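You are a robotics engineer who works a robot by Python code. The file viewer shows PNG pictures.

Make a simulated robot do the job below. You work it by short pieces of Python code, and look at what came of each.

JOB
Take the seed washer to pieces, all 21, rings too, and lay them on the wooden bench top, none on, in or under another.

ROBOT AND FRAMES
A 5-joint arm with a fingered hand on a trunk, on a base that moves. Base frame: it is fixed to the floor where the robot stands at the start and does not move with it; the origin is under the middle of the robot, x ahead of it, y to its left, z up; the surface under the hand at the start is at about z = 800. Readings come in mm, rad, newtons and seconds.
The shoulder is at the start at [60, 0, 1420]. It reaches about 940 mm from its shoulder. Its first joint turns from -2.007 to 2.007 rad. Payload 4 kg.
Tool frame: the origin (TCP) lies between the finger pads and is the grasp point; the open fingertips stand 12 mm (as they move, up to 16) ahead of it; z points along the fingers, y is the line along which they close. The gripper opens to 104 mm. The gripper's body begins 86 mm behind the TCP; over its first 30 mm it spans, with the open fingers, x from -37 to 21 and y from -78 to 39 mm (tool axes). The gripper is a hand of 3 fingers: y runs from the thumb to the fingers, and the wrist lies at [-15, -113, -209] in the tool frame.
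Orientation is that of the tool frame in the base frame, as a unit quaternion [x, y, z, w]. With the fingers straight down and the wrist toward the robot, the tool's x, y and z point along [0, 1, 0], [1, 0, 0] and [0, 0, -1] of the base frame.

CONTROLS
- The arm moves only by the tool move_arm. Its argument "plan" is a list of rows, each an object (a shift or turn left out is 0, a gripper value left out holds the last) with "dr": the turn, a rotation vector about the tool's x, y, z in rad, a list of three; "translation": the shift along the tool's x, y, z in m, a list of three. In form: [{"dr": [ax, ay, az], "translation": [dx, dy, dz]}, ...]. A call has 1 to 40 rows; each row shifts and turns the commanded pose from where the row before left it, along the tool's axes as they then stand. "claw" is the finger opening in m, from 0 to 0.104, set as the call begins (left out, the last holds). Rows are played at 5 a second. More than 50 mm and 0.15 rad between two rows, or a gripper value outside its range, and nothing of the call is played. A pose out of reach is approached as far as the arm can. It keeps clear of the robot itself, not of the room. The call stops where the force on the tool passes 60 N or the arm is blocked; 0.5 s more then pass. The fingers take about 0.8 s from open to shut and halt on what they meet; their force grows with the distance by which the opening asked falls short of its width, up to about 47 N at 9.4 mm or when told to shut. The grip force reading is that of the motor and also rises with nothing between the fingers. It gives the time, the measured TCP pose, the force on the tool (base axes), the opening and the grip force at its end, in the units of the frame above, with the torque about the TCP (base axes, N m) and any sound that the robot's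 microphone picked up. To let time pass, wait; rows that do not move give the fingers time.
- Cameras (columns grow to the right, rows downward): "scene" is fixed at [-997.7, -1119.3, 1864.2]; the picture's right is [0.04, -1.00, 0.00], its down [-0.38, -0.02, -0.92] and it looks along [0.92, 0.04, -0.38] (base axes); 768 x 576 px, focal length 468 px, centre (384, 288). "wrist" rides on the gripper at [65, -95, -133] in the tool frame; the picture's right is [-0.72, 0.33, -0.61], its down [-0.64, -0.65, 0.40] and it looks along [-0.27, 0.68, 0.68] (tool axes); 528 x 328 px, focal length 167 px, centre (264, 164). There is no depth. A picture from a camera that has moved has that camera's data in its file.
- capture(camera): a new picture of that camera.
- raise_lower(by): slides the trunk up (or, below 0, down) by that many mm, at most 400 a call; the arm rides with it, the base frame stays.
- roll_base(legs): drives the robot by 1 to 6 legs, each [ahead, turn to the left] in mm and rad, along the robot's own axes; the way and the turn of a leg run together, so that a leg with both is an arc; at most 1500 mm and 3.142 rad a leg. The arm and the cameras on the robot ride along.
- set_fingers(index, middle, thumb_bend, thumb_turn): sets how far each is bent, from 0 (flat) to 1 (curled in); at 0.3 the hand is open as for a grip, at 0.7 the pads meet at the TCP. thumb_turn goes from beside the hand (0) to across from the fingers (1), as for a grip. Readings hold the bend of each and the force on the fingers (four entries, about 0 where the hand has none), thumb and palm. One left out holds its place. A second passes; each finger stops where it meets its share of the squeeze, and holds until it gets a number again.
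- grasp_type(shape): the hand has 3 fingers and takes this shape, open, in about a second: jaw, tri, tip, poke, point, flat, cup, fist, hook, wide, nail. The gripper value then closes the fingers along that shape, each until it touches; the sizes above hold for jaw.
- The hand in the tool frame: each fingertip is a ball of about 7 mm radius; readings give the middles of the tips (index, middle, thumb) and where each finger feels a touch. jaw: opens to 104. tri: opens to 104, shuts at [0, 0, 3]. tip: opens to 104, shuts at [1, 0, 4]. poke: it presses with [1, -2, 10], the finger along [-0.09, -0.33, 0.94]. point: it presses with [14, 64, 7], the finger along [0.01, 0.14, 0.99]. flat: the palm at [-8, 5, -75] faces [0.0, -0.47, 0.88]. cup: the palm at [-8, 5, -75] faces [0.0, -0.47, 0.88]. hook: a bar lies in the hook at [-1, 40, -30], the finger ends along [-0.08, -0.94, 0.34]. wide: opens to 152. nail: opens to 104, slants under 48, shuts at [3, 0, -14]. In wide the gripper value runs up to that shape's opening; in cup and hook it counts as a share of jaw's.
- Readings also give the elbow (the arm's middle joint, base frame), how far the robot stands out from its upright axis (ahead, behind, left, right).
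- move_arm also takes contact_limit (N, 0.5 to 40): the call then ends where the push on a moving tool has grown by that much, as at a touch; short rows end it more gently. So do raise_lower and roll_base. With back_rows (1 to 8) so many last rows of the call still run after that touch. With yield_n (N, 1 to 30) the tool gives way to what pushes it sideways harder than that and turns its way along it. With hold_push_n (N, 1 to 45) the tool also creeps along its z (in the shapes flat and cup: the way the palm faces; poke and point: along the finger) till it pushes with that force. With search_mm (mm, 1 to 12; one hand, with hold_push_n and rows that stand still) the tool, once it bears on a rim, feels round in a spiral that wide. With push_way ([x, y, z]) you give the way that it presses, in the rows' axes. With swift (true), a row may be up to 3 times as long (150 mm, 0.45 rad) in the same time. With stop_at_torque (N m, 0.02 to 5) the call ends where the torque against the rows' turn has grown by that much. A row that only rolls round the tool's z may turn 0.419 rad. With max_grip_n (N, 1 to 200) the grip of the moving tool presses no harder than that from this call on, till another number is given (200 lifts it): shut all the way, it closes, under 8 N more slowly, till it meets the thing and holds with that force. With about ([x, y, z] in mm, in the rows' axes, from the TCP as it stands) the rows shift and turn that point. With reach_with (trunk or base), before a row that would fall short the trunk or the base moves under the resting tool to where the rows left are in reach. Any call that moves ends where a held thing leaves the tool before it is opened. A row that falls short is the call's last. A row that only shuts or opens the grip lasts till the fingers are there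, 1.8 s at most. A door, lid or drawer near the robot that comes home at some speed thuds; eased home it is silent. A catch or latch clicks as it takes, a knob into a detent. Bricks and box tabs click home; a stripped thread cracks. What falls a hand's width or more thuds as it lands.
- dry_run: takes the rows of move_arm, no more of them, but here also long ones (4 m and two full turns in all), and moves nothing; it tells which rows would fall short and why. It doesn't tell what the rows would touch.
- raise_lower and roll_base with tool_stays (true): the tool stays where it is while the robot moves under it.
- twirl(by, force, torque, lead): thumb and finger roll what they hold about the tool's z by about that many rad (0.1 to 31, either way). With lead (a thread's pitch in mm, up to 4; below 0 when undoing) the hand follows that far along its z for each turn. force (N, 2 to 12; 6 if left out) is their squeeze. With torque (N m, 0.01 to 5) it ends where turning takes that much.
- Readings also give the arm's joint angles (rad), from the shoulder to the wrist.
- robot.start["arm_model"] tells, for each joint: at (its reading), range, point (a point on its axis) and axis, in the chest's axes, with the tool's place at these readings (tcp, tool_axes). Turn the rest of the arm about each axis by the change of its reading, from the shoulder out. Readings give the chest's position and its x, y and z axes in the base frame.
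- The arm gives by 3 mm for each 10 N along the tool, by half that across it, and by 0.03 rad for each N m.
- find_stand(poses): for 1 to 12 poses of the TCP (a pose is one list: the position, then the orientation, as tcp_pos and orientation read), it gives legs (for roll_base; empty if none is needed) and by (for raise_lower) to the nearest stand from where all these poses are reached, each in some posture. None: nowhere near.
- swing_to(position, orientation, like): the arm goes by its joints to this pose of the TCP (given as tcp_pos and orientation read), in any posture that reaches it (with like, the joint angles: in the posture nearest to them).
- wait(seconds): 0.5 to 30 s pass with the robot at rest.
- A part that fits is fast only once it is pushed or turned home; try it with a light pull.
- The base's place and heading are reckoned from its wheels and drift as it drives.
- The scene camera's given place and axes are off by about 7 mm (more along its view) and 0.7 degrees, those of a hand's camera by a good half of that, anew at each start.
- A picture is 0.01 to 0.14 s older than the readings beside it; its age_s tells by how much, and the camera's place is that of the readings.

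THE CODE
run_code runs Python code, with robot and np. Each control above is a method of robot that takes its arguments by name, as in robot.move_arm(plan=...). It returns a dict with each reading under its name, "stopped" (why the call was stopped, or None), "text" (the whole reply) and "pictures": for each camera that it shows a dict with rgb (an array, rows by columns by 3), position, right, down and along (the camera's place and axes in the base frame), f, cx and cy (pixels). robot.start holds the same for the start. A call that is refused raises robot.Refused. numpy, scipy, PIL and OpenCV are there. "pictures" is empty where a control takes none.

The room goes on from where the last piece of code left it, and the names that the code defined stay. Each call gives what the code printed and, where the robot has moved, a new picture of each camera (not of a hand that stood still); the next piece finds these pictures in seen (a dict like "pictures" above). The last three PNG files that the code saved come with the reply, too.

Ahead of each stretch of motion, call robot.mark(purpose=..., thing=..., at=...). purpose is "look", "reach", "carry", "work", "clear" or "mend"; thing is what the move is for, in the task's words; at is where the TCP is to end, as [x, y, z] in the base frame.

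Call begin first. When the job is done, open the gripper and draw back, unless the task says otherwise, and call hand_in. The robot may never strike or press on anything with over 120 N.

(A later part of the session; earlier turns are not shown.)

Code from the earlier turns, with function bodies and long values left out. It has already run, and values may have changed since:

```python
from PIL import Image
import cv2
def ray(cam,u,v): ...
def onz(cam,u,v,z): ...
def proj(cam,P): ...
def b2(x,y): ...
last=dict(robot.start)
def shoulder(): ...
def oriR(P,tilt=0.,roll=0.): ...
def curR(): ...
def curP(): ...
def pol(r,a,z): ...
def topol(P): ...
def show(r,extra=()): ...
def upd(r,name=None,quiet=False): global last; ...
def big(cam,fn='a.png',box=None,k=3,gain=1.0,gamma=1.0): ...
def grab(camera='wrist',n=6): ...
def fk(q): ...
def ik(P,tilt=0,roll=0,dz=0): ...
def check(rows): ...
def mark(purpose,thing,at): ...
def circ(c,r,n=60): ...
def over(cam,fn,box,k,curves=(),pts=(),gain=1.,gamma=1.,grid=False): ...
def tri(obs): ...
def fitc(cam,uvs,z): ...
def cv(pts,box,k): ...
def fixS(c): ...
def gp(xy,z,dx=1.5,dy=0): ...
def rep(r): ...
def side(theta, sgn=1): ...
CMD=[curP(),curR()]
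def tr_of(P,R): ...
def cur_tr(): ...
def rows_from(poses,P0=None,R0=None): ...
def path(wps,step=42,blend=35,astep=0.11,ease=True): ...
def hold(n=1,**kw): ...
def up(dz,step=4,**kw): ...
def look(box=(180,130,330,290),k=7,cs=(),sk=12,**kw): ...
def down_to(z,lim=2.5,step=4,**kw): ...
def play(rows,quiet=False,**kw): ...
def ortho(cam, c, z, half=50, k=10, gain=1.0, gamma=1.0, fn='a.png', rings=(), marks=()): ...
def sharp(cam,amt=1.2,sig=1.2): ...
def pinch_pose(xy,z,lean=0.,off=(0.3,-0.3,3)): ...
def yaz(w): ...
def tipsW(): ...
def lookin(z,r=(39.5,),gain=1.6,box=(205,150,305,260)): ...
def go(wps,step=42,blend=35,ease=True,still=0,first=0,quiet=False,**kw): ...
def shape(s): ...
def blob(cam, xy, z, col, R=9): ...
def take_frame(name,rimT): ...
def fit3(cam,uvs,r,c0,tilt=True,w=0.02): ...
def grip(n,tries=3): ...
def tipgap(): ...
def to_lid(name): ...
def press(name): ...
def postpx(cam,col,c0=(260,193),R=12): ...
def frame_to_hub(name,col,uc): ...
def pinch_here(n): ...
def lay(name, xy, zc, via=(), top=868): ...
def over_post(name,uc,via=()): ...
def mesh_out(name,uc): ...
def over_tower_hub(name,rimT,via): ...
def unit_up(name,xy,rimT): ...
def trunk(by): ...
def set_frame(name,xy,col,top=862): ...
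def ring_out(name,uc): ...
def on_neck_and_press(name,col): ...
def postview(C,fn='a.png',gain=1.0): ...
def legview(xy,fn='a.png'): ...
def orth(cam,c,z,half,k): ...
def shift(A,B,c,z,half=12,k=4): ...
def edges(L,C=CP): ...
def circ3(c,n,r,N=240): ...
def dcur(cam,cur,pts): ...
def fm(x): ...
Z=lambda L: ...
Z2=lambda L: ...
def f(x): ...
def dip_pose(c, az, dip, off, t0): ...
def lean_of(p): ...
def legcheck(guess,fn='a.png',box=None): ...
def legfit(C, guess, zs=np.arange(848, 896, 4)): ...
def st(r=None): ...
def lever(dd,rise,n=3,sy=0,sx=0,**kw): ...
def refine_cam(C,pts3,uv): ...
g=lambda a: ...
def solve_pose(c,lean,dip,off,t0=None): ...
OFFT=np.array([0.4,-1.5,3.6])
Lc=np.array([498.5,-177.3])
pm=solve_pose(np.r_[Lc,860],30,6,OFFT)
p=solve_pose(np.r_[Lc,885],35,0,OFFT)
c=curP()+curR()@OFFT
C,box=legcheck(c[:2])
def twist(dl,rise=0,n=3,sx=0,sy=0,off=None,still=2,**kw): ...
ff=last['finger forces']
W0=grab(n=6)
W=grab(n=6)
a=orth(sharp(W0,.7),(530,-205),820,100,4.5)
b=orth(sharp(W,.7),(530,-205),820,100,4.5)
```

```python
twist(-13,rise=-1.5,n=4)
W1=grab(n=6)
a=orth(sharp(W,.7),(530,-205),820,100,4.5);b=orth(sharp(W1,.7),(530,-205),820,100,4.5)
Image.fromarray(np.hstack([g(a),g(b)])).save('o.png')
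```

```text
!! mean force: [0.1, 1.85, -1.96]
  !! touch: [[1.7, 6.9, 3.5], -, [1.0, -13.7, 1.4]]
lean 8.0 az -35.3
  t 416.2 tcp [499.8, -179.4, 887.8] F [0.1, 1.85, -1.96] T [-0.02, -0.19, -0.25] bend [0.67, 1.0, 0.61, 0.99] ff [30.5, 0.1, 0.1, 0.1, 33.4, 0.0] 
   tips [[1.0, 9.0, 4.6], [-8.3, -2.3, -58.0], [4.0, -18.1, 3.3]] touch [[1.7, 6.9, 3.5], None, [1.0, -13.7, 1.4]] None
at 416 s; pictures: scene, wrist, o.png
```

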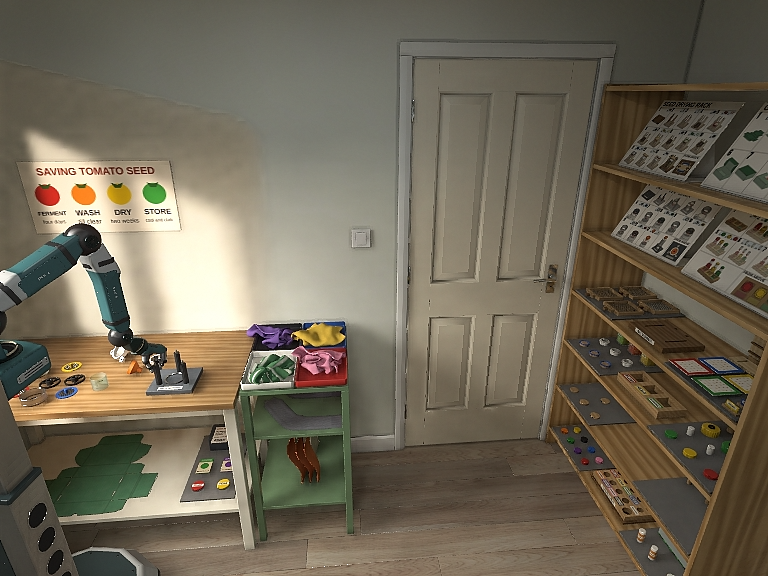

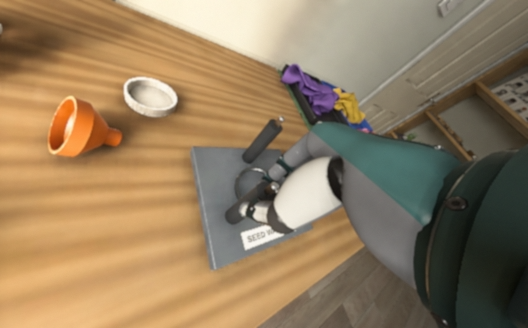

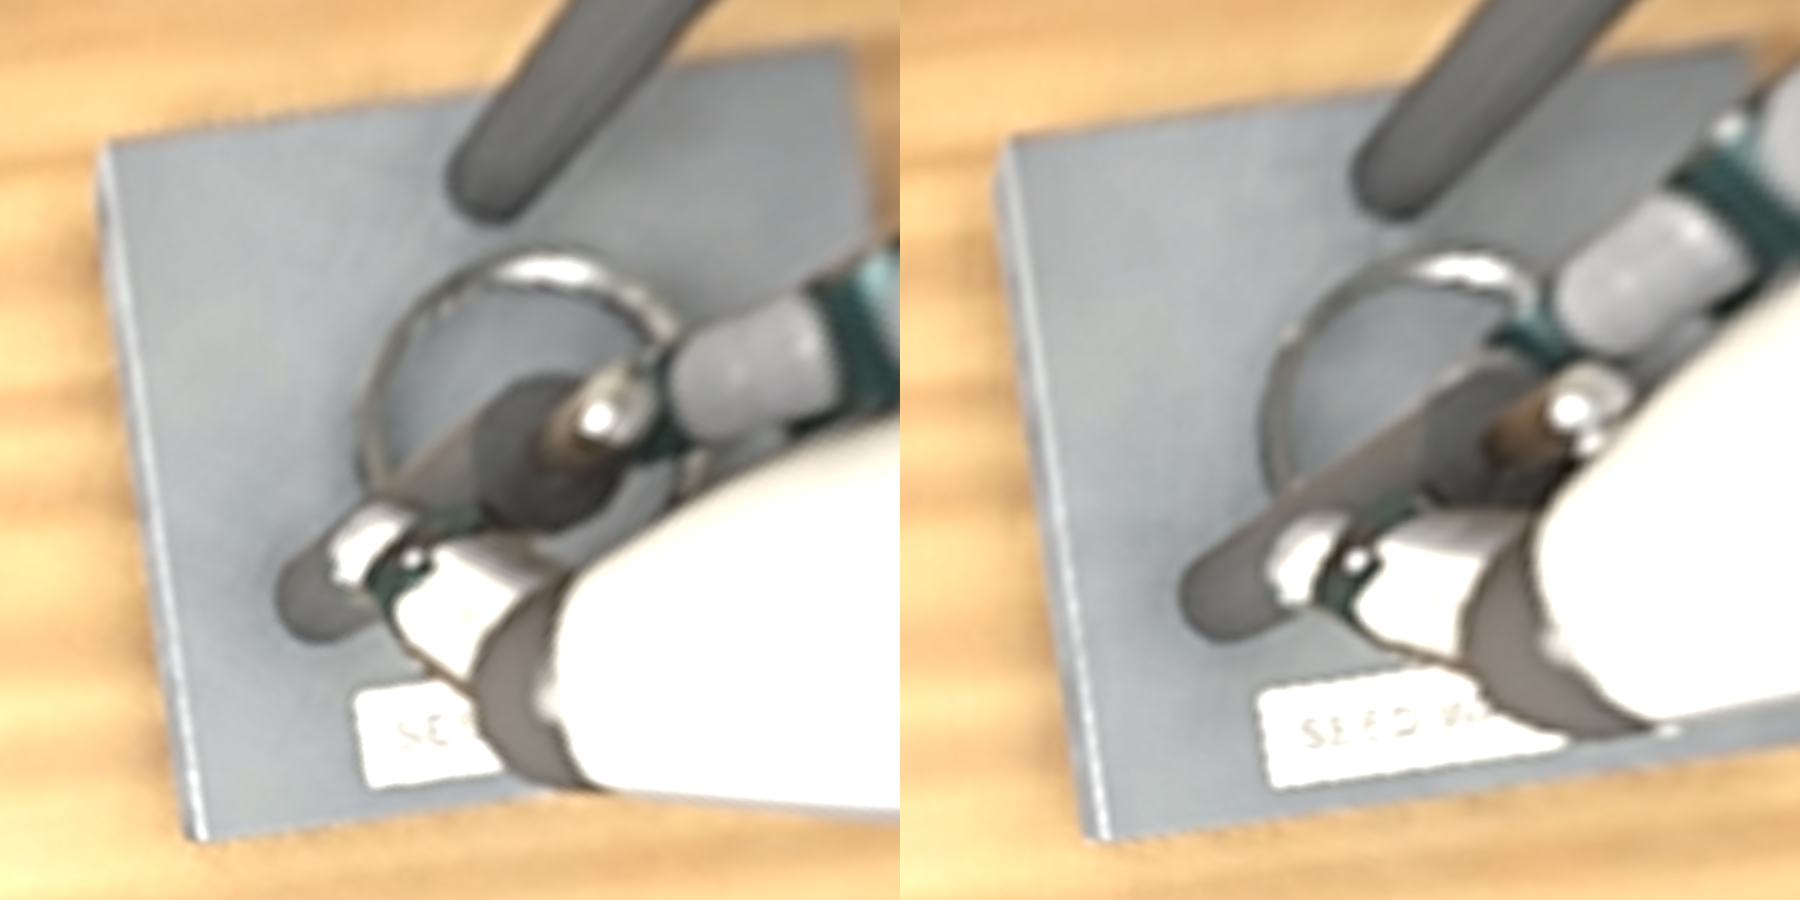

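```python
W1=grab(n=30)
def unwrap(C,c,r=10.5,z0=822,z1=903,a0=40,a1=230,k=6):
    zz,aa=np.mgrid[z1:z0:-1/k,a0:a1:0.5];aa=np.radians(aa)
    P=np.stack([c[0]+r*np.cos(aa),c[1]+r*np.sin(aa),zz],-1);uv=(proj(C,P)-.5).astype(np.float32)
    return cv2.remap(C['rgb'].astype(np.float32),uv[...,0],uv[...,1],cv2.INTER_CUBIC)
ims=[unwrap(sharp(X,.7),c_) for X,c_ in ((C,(498.5,-177.3)),(W0,(499,-176.5)),(W,(497,-176.5)),(W1,(497,-177.5)))]
Image.fromarray(np.hstack([np.clip((i-30)*4,0,255) for i in ims]).astype(np.uint8)).save('o.png')
over(sharp(W1,.7),'w2.png',(215,165,295,240),13,gain=2.6,gamma=1.2)
```

```text
at 416 s; pictures: o.png, w2.png
```

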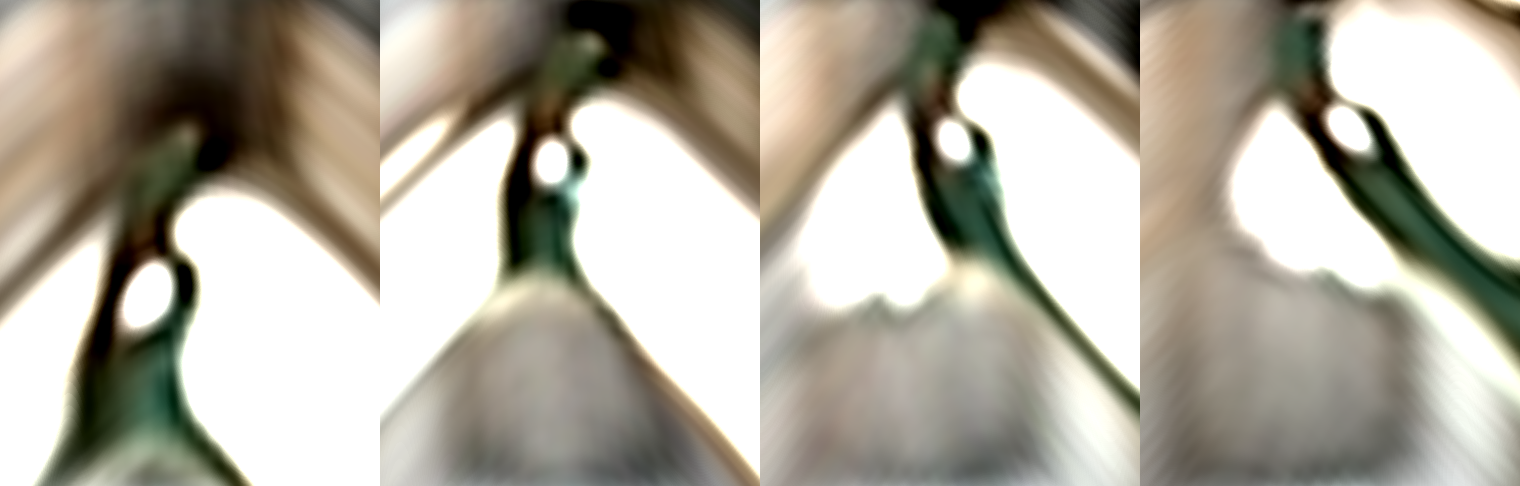

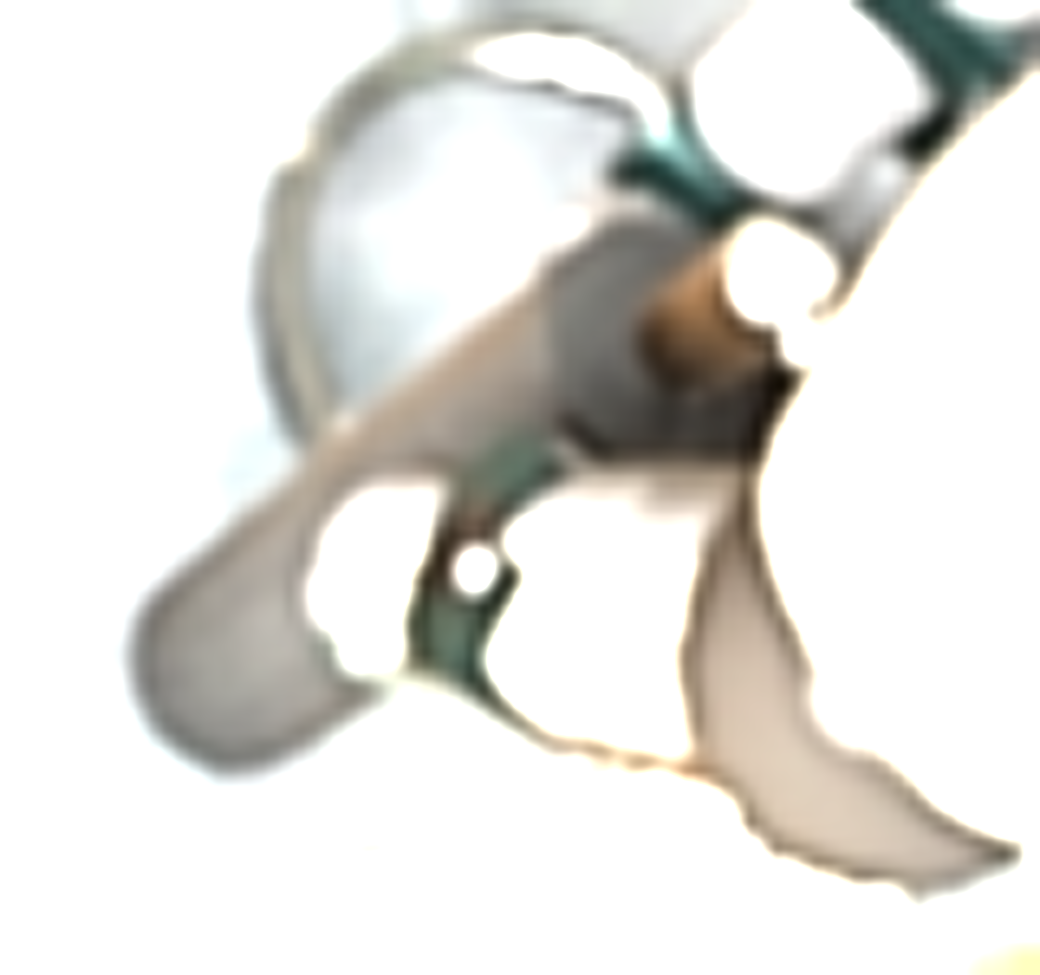

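```python
twist(-20,rise=2.5,n=6,max_grip_n=46)
W2=grab(n=8)
a=orth(sharp(W1,.7),(530,-205),820,100,4.5);b=orth(sharp(W2,.7),(530,-205),820,100,4.5)
Image.fromarray(np.hstack([g(a),g(b)])).save('o.png')
a=orth(sharp(W0,.7),(498,-177),904,30,14);b=orth(sharp(W2,.7),(498,-177),904,30,14)
Image.fromarray(np.hstack([g(a),g(b)])).save('o2.png')
```

```text
!! mean force: [-4.01, 0.38, -2.59]
  !! touch: [[-0.3, 6.9, 5.4], [-11.9, 0.1, -31.5], [-11.3, -12.2, -0.9]]
lean -12.0 az -6.7
  t 418.3 tcp [500.7, -174.4, 888.5] F [-4.01, 0.38, -2.59] T [0.23, -0.27, -0.03] bend [0.7, 1.0, 0.62, 1.0] ff [37.8, 0.5, 0.1, 0.1, 41.9, 0.0] 
   tips [[2.8, 7.6, 1.4], [-9.0, -1.9, -58.1], [-11.9, -15.0, 0.9]] touch [[-0.3, 6.9, 5.4], [-11.9, 0.1, -31.5], [-11.3, -12.2, -0.9]] None
at 419 s; pictures: scene, wrist, o.png, o2.png
```

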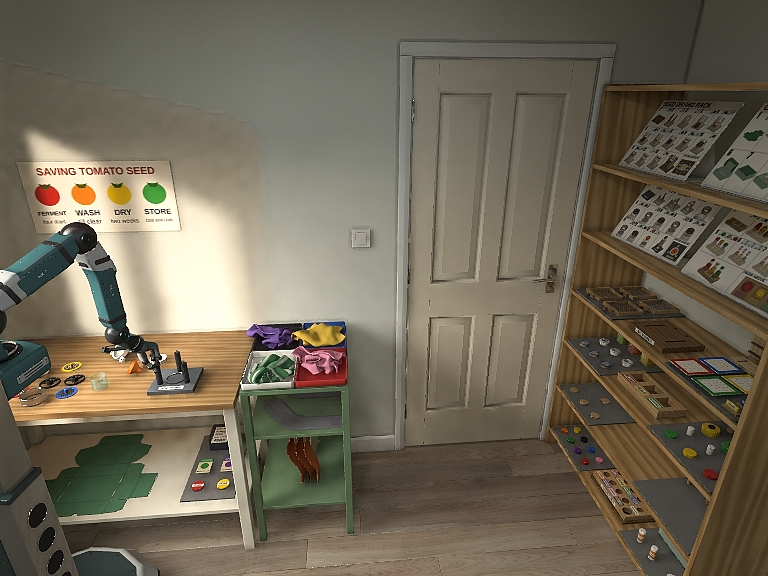

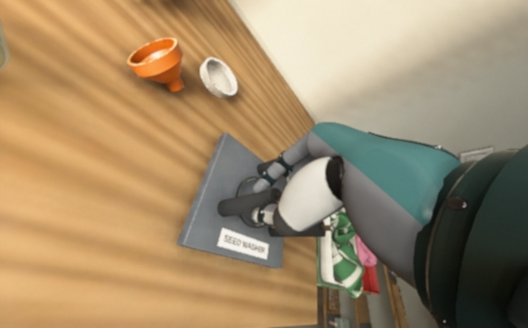

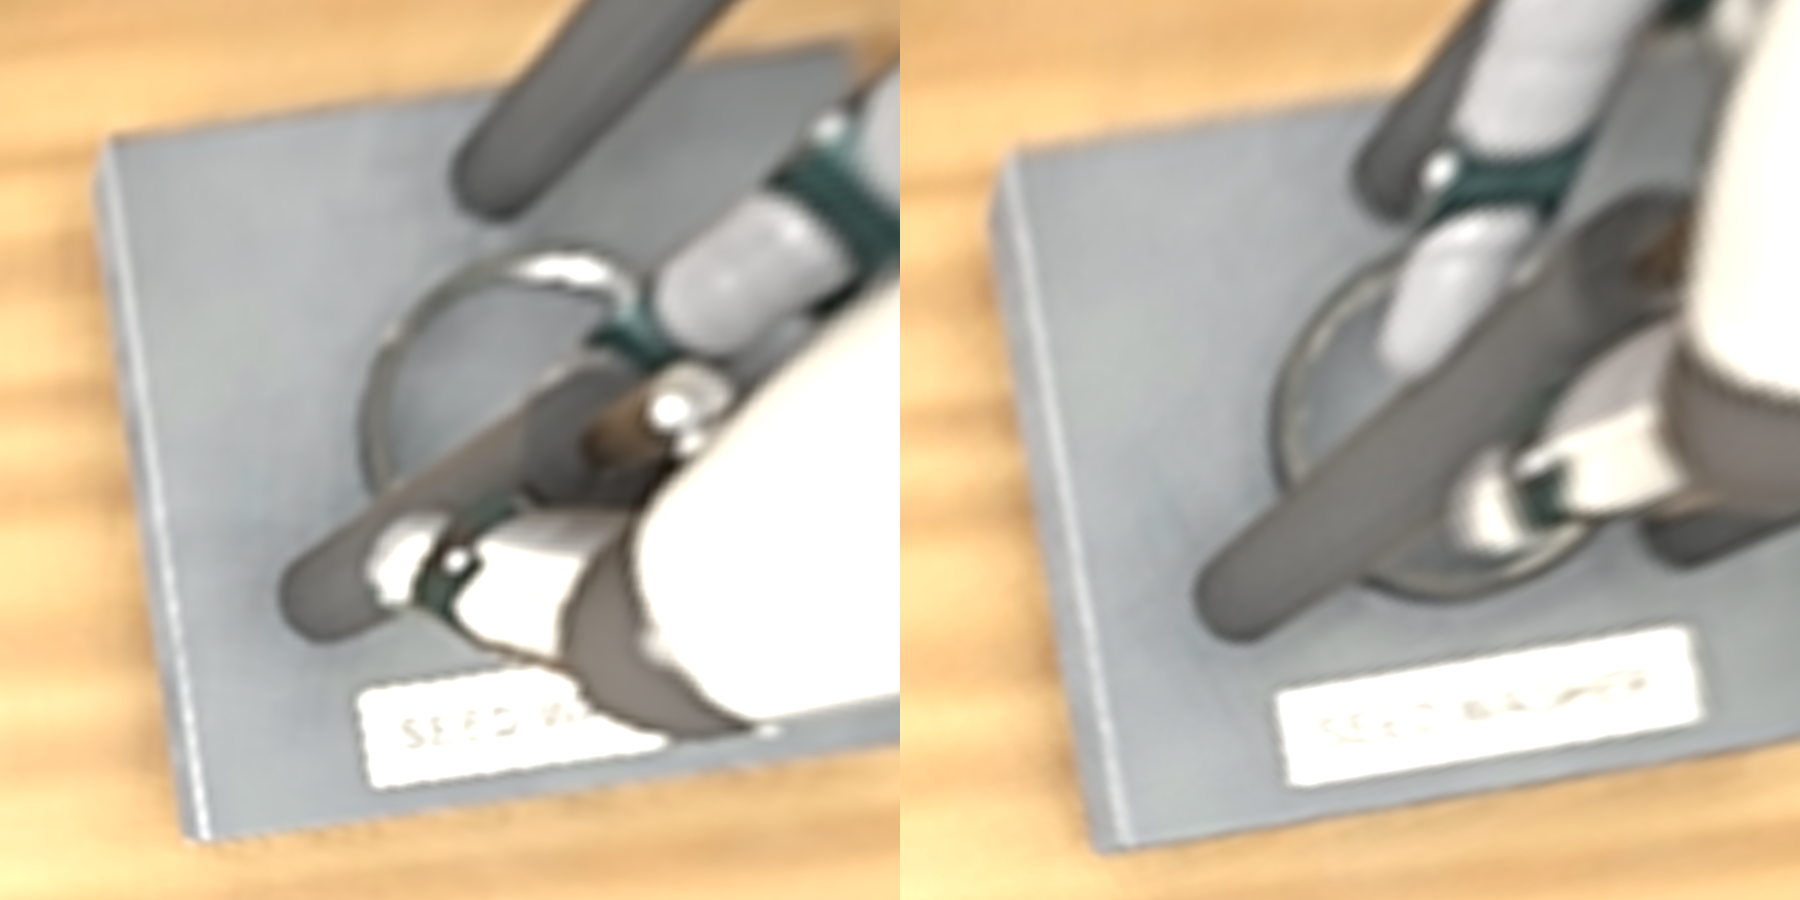

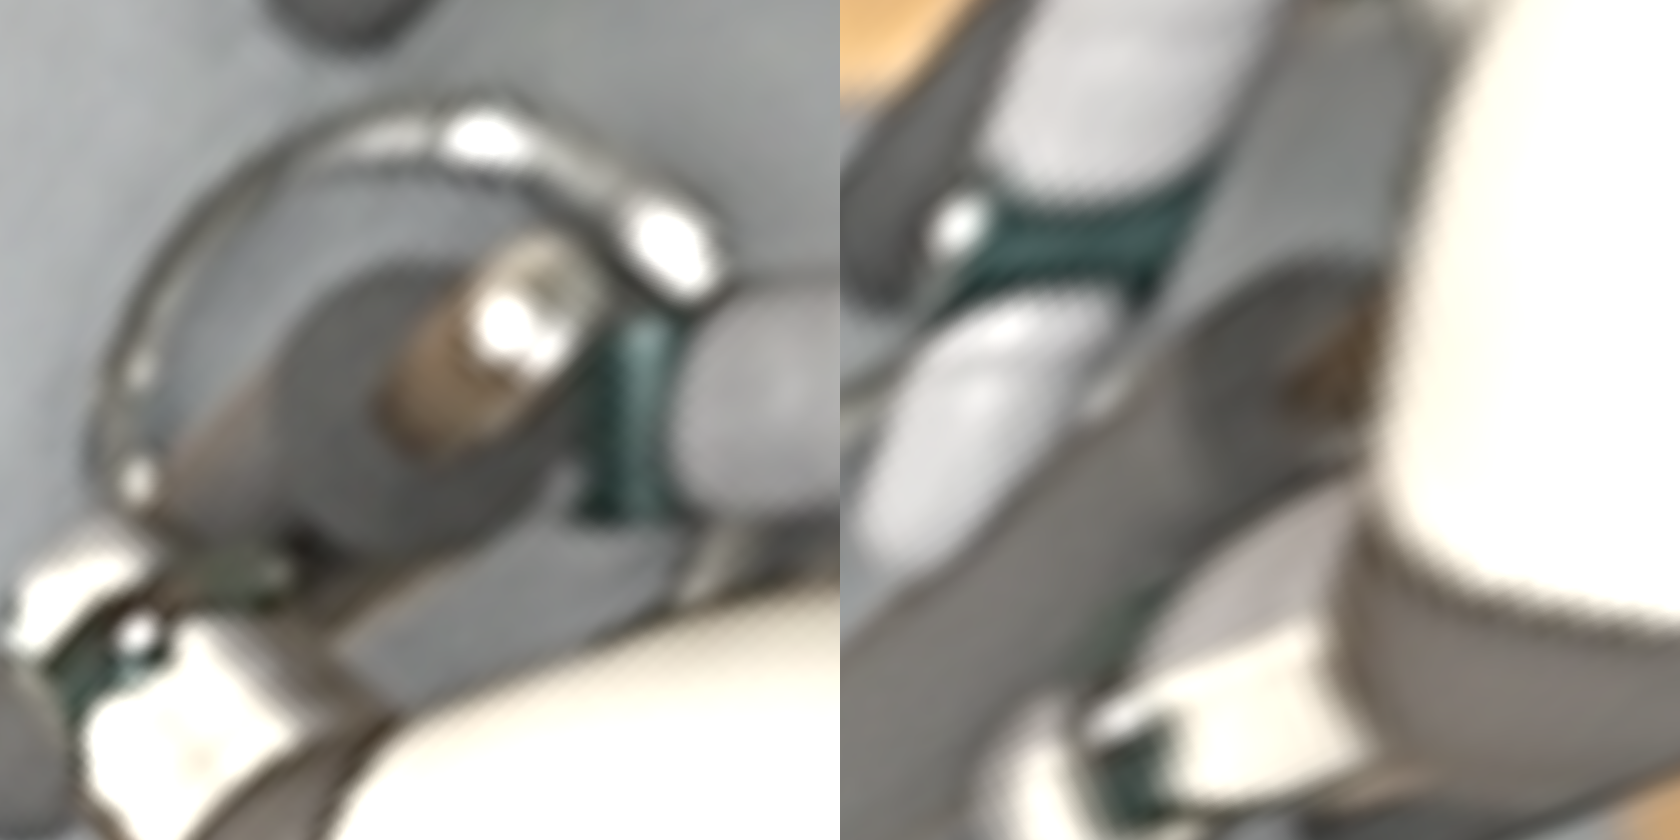

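```python
Lc=np.array([497.5,-180.2])
mark('work','leg',[498,-180,897])
p=solve_pose(np.r_[Lc,893],0.01,0,OFFT,[0,0.])
go([p],step=14,first=2,claw=0.032,max_grip_n=12)
print(last['fingertips'])
c=curP()+curR()@OFFT
C,box=legcheck(c[:2])
ortho(sharp(C,.7),c[:2],904,half=30,k=14,gain=1.6,gamma=.8,fn='o.png',rings=(10.5,))
```

```text
t 422.3 tcp [497.7, -180.0, 895.4] err [-1.   1.2 -1.2] [-0.  0. -0.] F [0.0, -0.8, -1.0] T [0.01, 0.01, 0.0] w 32.9 ff [0.1, 0.0, 0.1, 0.1, 0.0, 0.0]
[[-0.1, 21.8, 4.4], [-8.7, -4.6, -47.5], [-0.6, -23.6, 3.1]]
tips centre [ 496.7 -179.9  891.6] box (199, 147, 289, 257)
at 422 s; pictures: scene, wrist, a.png, o.png
```

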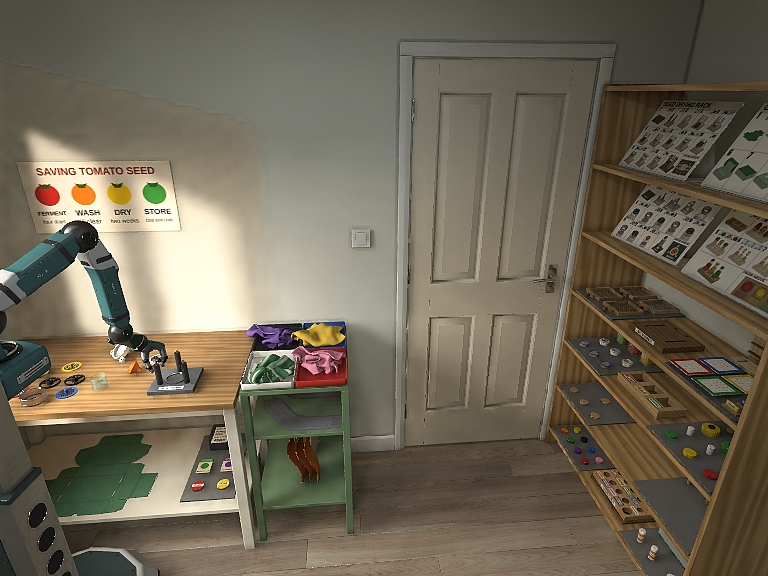

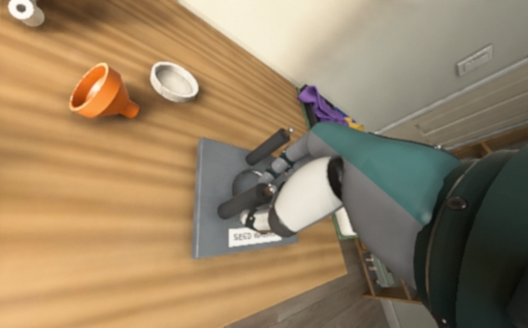

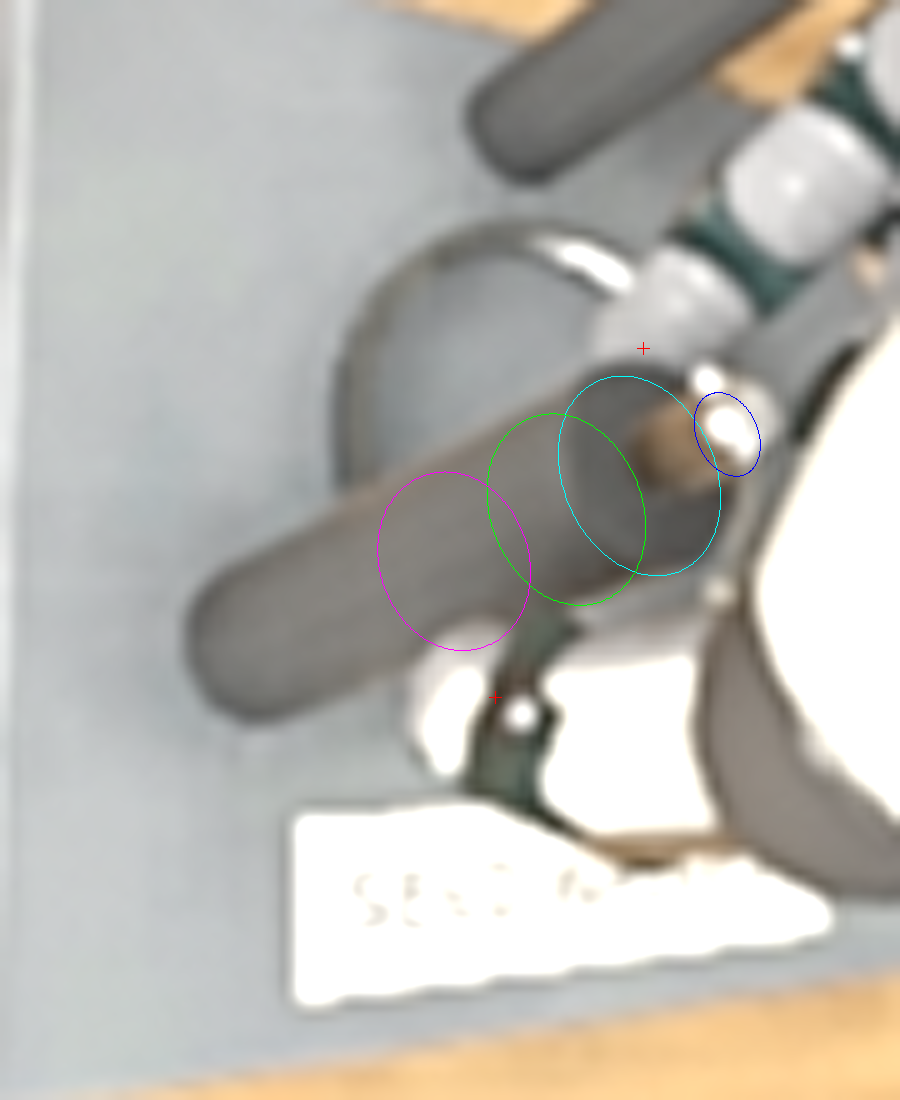

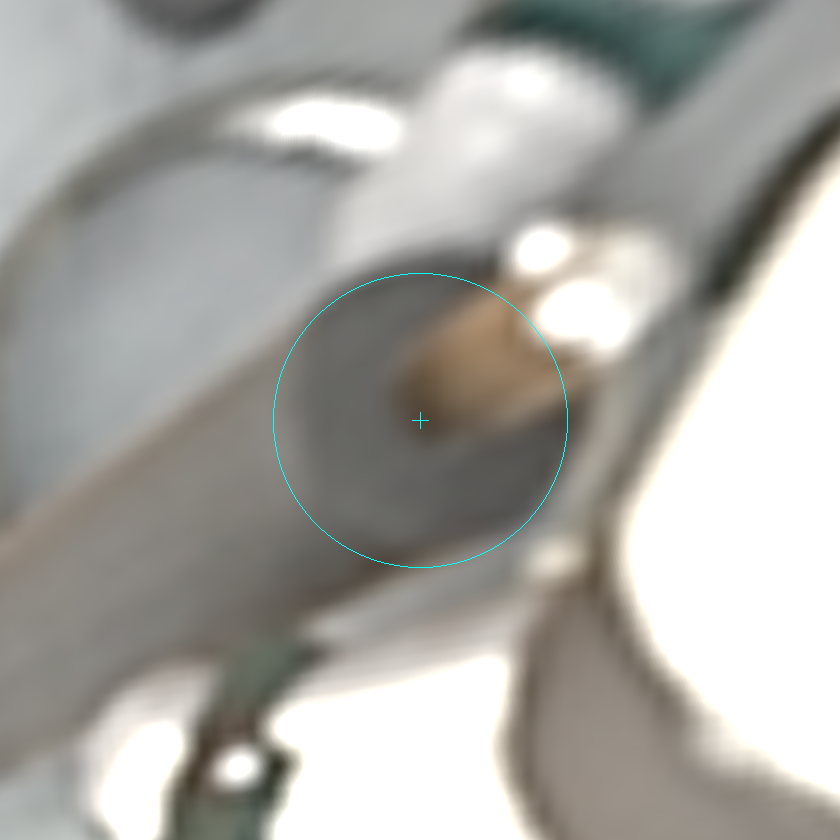

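```python
twist(0,n=1,sx=-0.8,sy=1.0,still=0)
r=upd(robot.twirl(by=-4,force=9,lead=-1.25),quiet=True);print(r['text'])
```

```text
lean 0.0 az -24.4
  t 422.8 tcp [498.8, -182.5, 894.4] F [0.3, 0.0, 0.1] T [0.01, 0.01, 0.0] bend [0.58, 0.93, 0.58, 1.0] ff [0.0, 0.0, 0.0, 0.0, 0.0, 0.1] 
   tips [[-0.1, 21.8, 4.4], [-8.7, -4.6, -47.5], [-0.6, -23.6, 3.1]] touch None None
time_s: 426.6
tcp_pos: [498.4, -183.0, 896.2]
orientation: [0.84, 0.542, -0.001, 0.001]
contact_force: [-0.6, -1.0, 0.9]
mean force: [0.33, -1.2, 0.23]
ft_torque: [0.02, -0.03, -0.03]
gripper_width: 17.5
grip_force: 9.5
shape: tip
bend: [0.65, 1.0, 0.61, 1.0]
finger forces: [7.2, 0.0, 0.0, 0.0, 7.1, 0.0]
fingertips: [[-0.4, 12.7, 4.5], [-8.6, -2.4, -58.9], [0.6, -18.4, 2.0]]
touch: [[1.8, 8.4, 3.3], -, [0.7, -13.2, 1.6]]
joint angles: [0.429, 1.002, 0.0, 2.089, 0.0, -0.595, -0.005]
elbow: [337.6, -125.5, 1457.2]
trunk travel left (down, up): [-818.0, 172.0]
robot x, y, heading: [-0.7, 0.7, -0.0]
stands out: [541.0, 286.0, 326.0, 326.0]
chest position: [-0.0, 0.3, 1305.6]
chest axes: [[1.0, 0.0, 0.0], [0.0, 1.0, 0.0], [0.0, 0.0, 1.0]]
fingers rolled: 0.0
strokes: 0
stopped: the wrist has no room to roll
at 427 s; pictures: scene, wrist
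```

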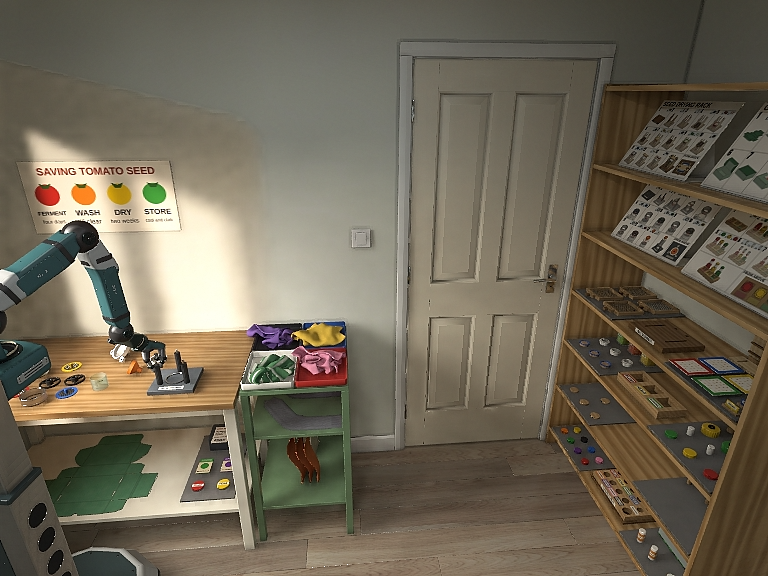

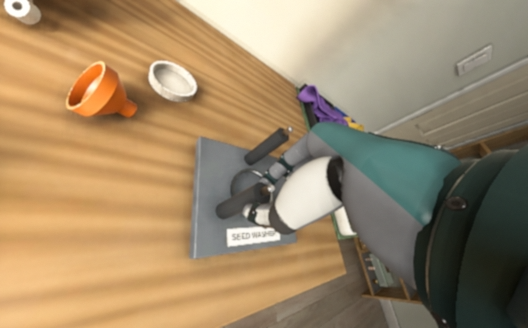

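```python
r=upd(robot.twirl(by=-2,force=10),quiet=True);print(r['text'])
```

```text
time_s: 437.4
tcp_pos: [498.5, -182.8, 896.3]
orientation: [0.84, 0.542, -0.001, 0.001]
contact_force: [-0.3, 0.4, 0.5]
ft_torque: [-0.03, -0.02, 0.0]
gripper_width: 26.6
grip_force: 0.2
shape: tip
bend: [0.61, 0.95, 0.58, 1.0]
finger forces: [0.0, 0.0, 0.0, 0.1, 0.0, 0.0]
fingertips: [[0.7, 17.8, 3.5], [-8.6, -3.3, -51.8], [0.4, -23.3, 1.2]]
joint angles: [0.428, 1.002, 0.0, 2.091, 0.0, -0.595, -0.005]
elbow: [337.6, -125.5, 1457.2]
trunk travel left (down, up): [-818.0, 172.0]
robot x, y, heading: [-0.7, 0.7, -0.0]
stands out: [543.0, 286.0, 326.0, 326.0]
chest position: [0.1, 0.4, 1305.6]
chest axes: [[1.0, 0.0, 0.0], [0.0, 1.0, 0.0], [0.0, 0.0, 1.0]]
fingers rolled: -2.094
strokes: 5
at 437 s; pictures: scene, wrist
```

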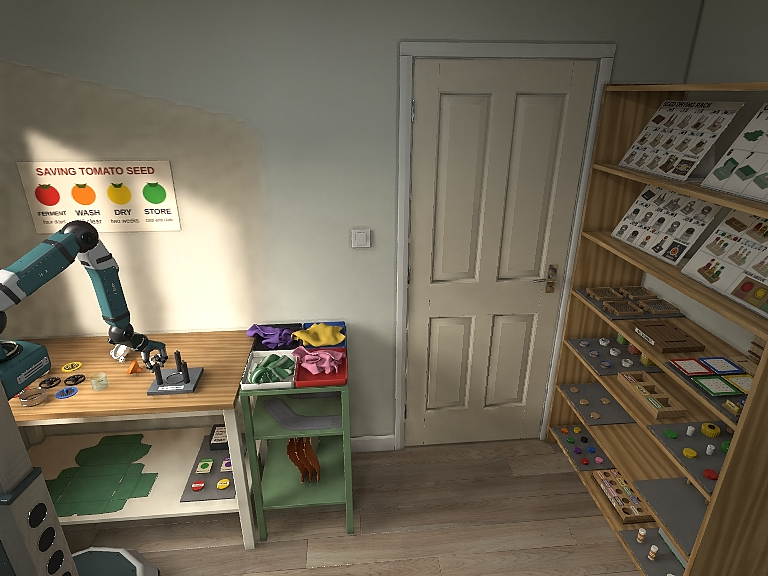

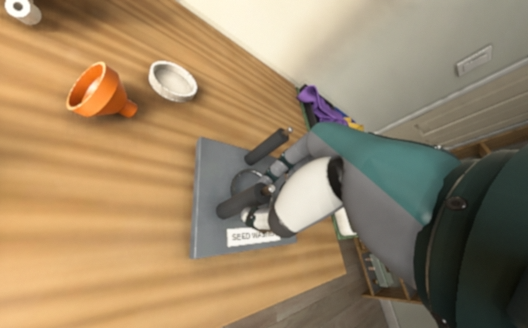

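```python
CMD[:]=[curP(),curR()]
W0=grab(n=8)
pinch_here(9)
mark('work','leg',[498,-183,915])
up(12,step=3,contact_limit=4.5);st()
W=grab(n=8)
over(sharp(W0,.7),'w0.png',(200,160,300,250),10,gain=1.6,gamma=.8)
over(sharp(W,.7),'w.png',(200,160,300,250),10,gain=1.6,gamma=.8)
```

```text
t 439.2 tcp [498.6, -182.7, 896.5] err [0.1 0.1 0.2] [ 3. -1. -0.] F [-0.9, -1.9, -0.1] T [-0.06, -0.01, 0.01] w 18.0 ff [4.7, 0.0, 0.0, 0.1, 3.8, 0.0]
  !! mean force: [0.15, -0.78, 0.19]
  !! touch: [[0.6, 8.8, 4.8], -, [2.1, -13.0, 2.7]]
t 439.8 tcp [498.5, -182.6, 896.3] err [0.  0.2 0. ] [ 3. -1. -0.] F [-0.9, -3.1, -0.1] T [-0.03, -0.03, 0.01] w 17.3 ff [8.2, 0.1, 0.1, 0.0, 7.7, 0.0]
  !! mean force: [-0.18, -2.4, -0.2]
  !! touch: [[1.0, 8.1, 4.1], -, [0.8, -13.0, 3.5]]
t 440.8 tcp [498.6, -183.1, 896.1] err [ 0.1 -0.3 -0.2] [ 0. -1.  1.] F [0.3, -0.5, -0.2] T [0.0, 0.0, 0.05] w 16.3 ff [8.3, 0.0, 0.1, 0.1, 7.6, 0.1]
  !! touch: [[0.6, 8.4, 3.7], -, [2.1, -13.3, 2.4]]
  !! stopped in row 2: the force on the tool changed by as much as was asked; the commanded pose now lies on the row's line, as far along as the tool got
  t 440.8 tcp [498.6, -183.1, 896.1] F [0.3, -0.5, -0.2] T [0.0, 0.0, 0.05] bend [0.65, 1.0, 0.62, 1.0] ff [8.3, 0.0, 0.1, 0.1, 7.6, 0.1] 
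   tips [[0.9, 12.1, 4.3], [-8.1, -3.0, -58.5], [-0.2, -18.3, 3.4]] touch [[0.6, 8.4, 3.7], None, [2.1, -13.3, 2.4]] None
at 441 s; pictures: scene, wrist, w0.png, w.png
```

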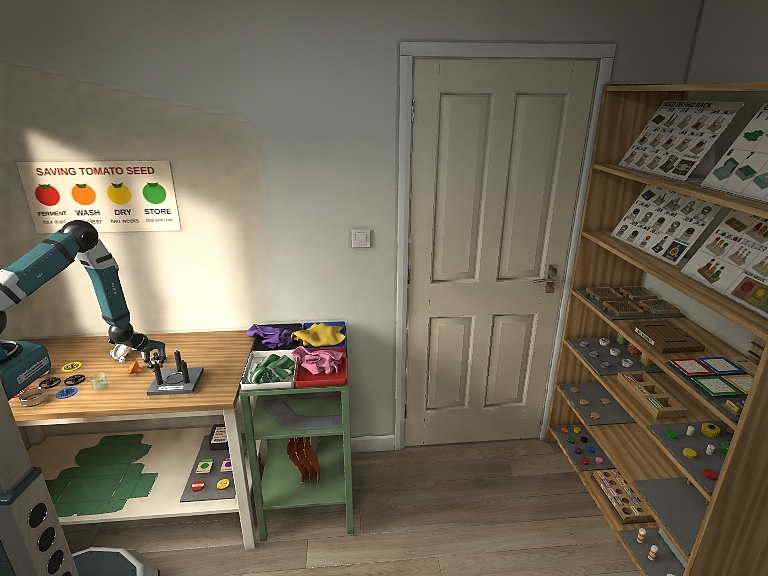

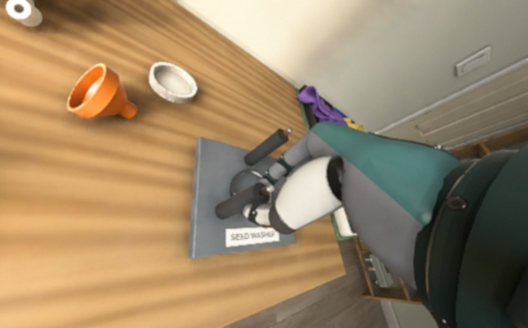

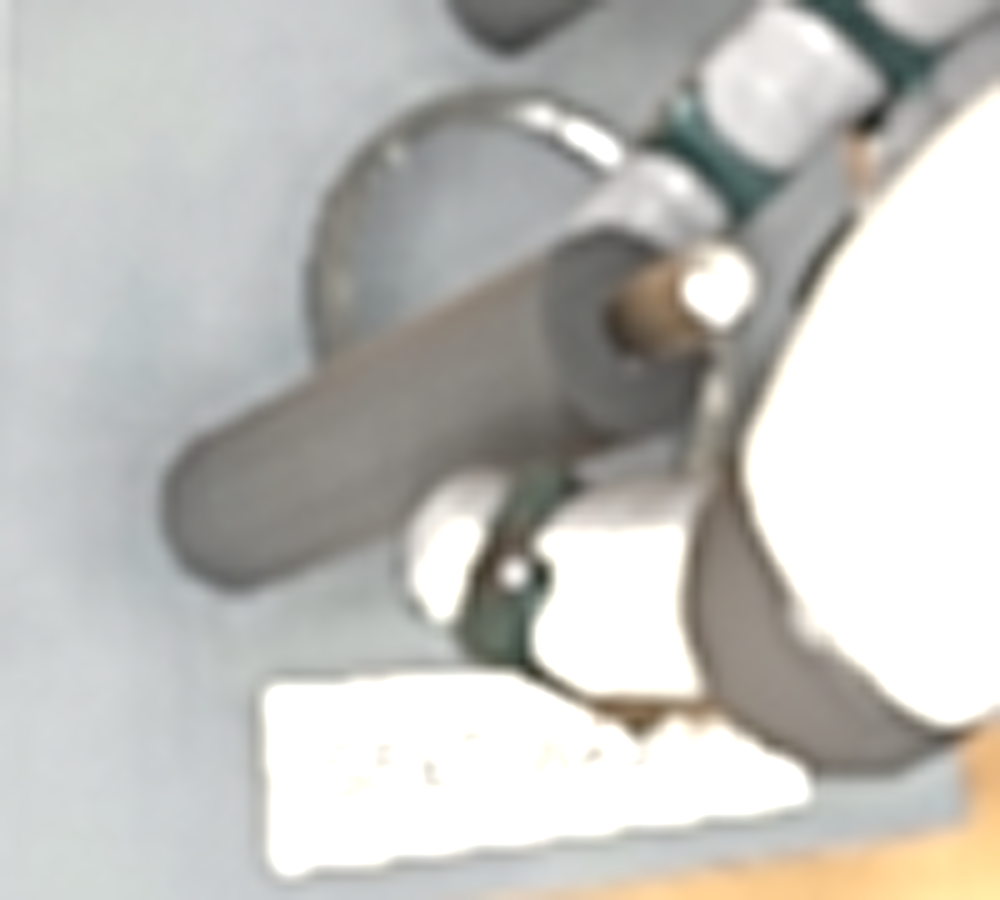

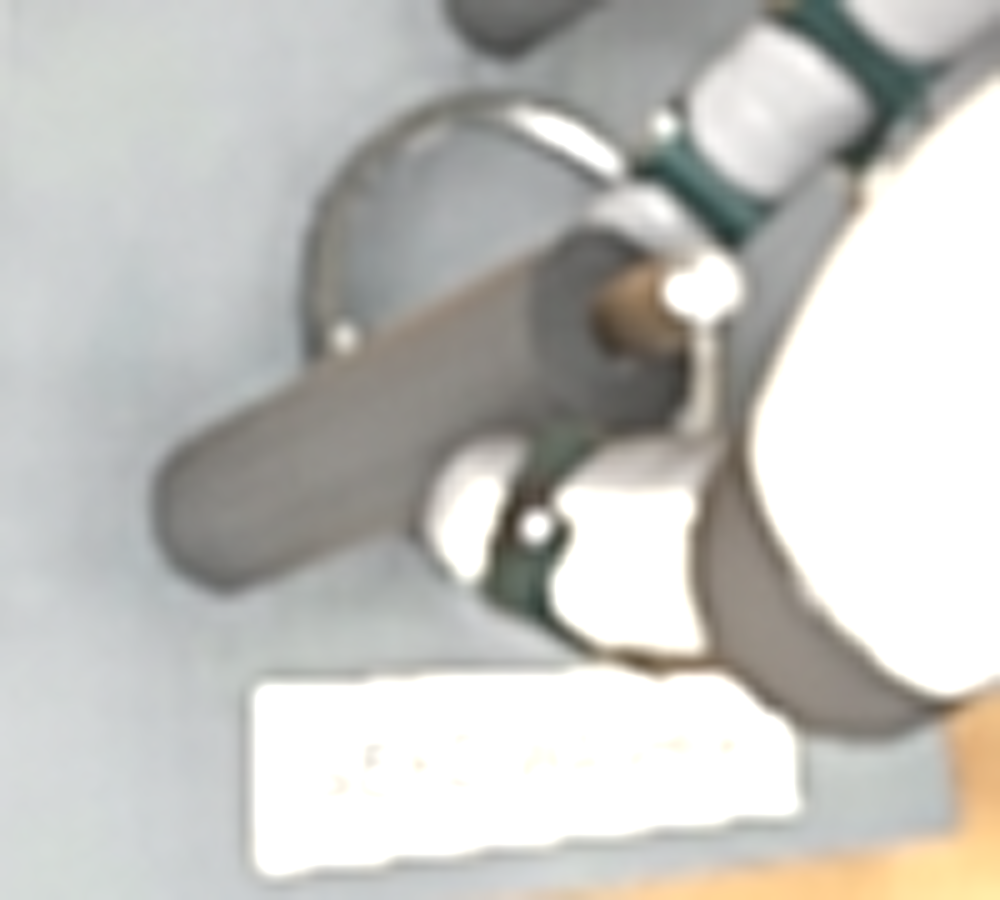

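```python
W0=grab(n=12)
r=upd(robot.twirl(by=-5,force=6),quiet=True);print(r['text'][-200:]);st()
W=grab(n=12)
a=orth(sharp(W0,.7),(498,-181),905,22,18);b=orth(sharp(W,.7),(498,-181),905,22,18)
Image.fromarray(np.hstack([g(a*1.3),g(b*1.3)])).save('o2.png')
over(sharp(W,.7),'w.png',(200,160,300,250),10,gain=1.6,gamma=.8)
print(W0['position'],W['position'],shift(W0,W,(470,-190),820,half=15))
```

```text
eading: [-0.7, 0.7, -0.0]
stands out: [543.0, 286.0, 326.0, 326.0]
chest position: [-0.0, 0.3, 1305.6]
chest axes: [[1.0, 0.0, 0.0], [0.0, 1.0, 0.0], [0.0, 0.0, 1.0]]
fingers rolled: -4.957
strokes: 9
  t 459.4 tcp [498.1, -182.6, 895.7] F [-0.1, 0.8, 0.2] T [0.0, -0.01, -0.01] bend [0.62, 0.96, 0.59, 1.0] ff [0.1, 0.0, 0.1, 0.1, 0.0, 0.0] 
   tips [[1.4, 17.0, 4.0], [-7.8, -3.1, -51.5], [-1.2, -21.9, 3.6]] touch None None
[ 438.7  -86.1 1028.4] [ 438.2  -86.1 1028.1] [ 0.23 -0.19  1.  ]
at 459 s; pictures: scene, wrist, o2.png, w.png
```

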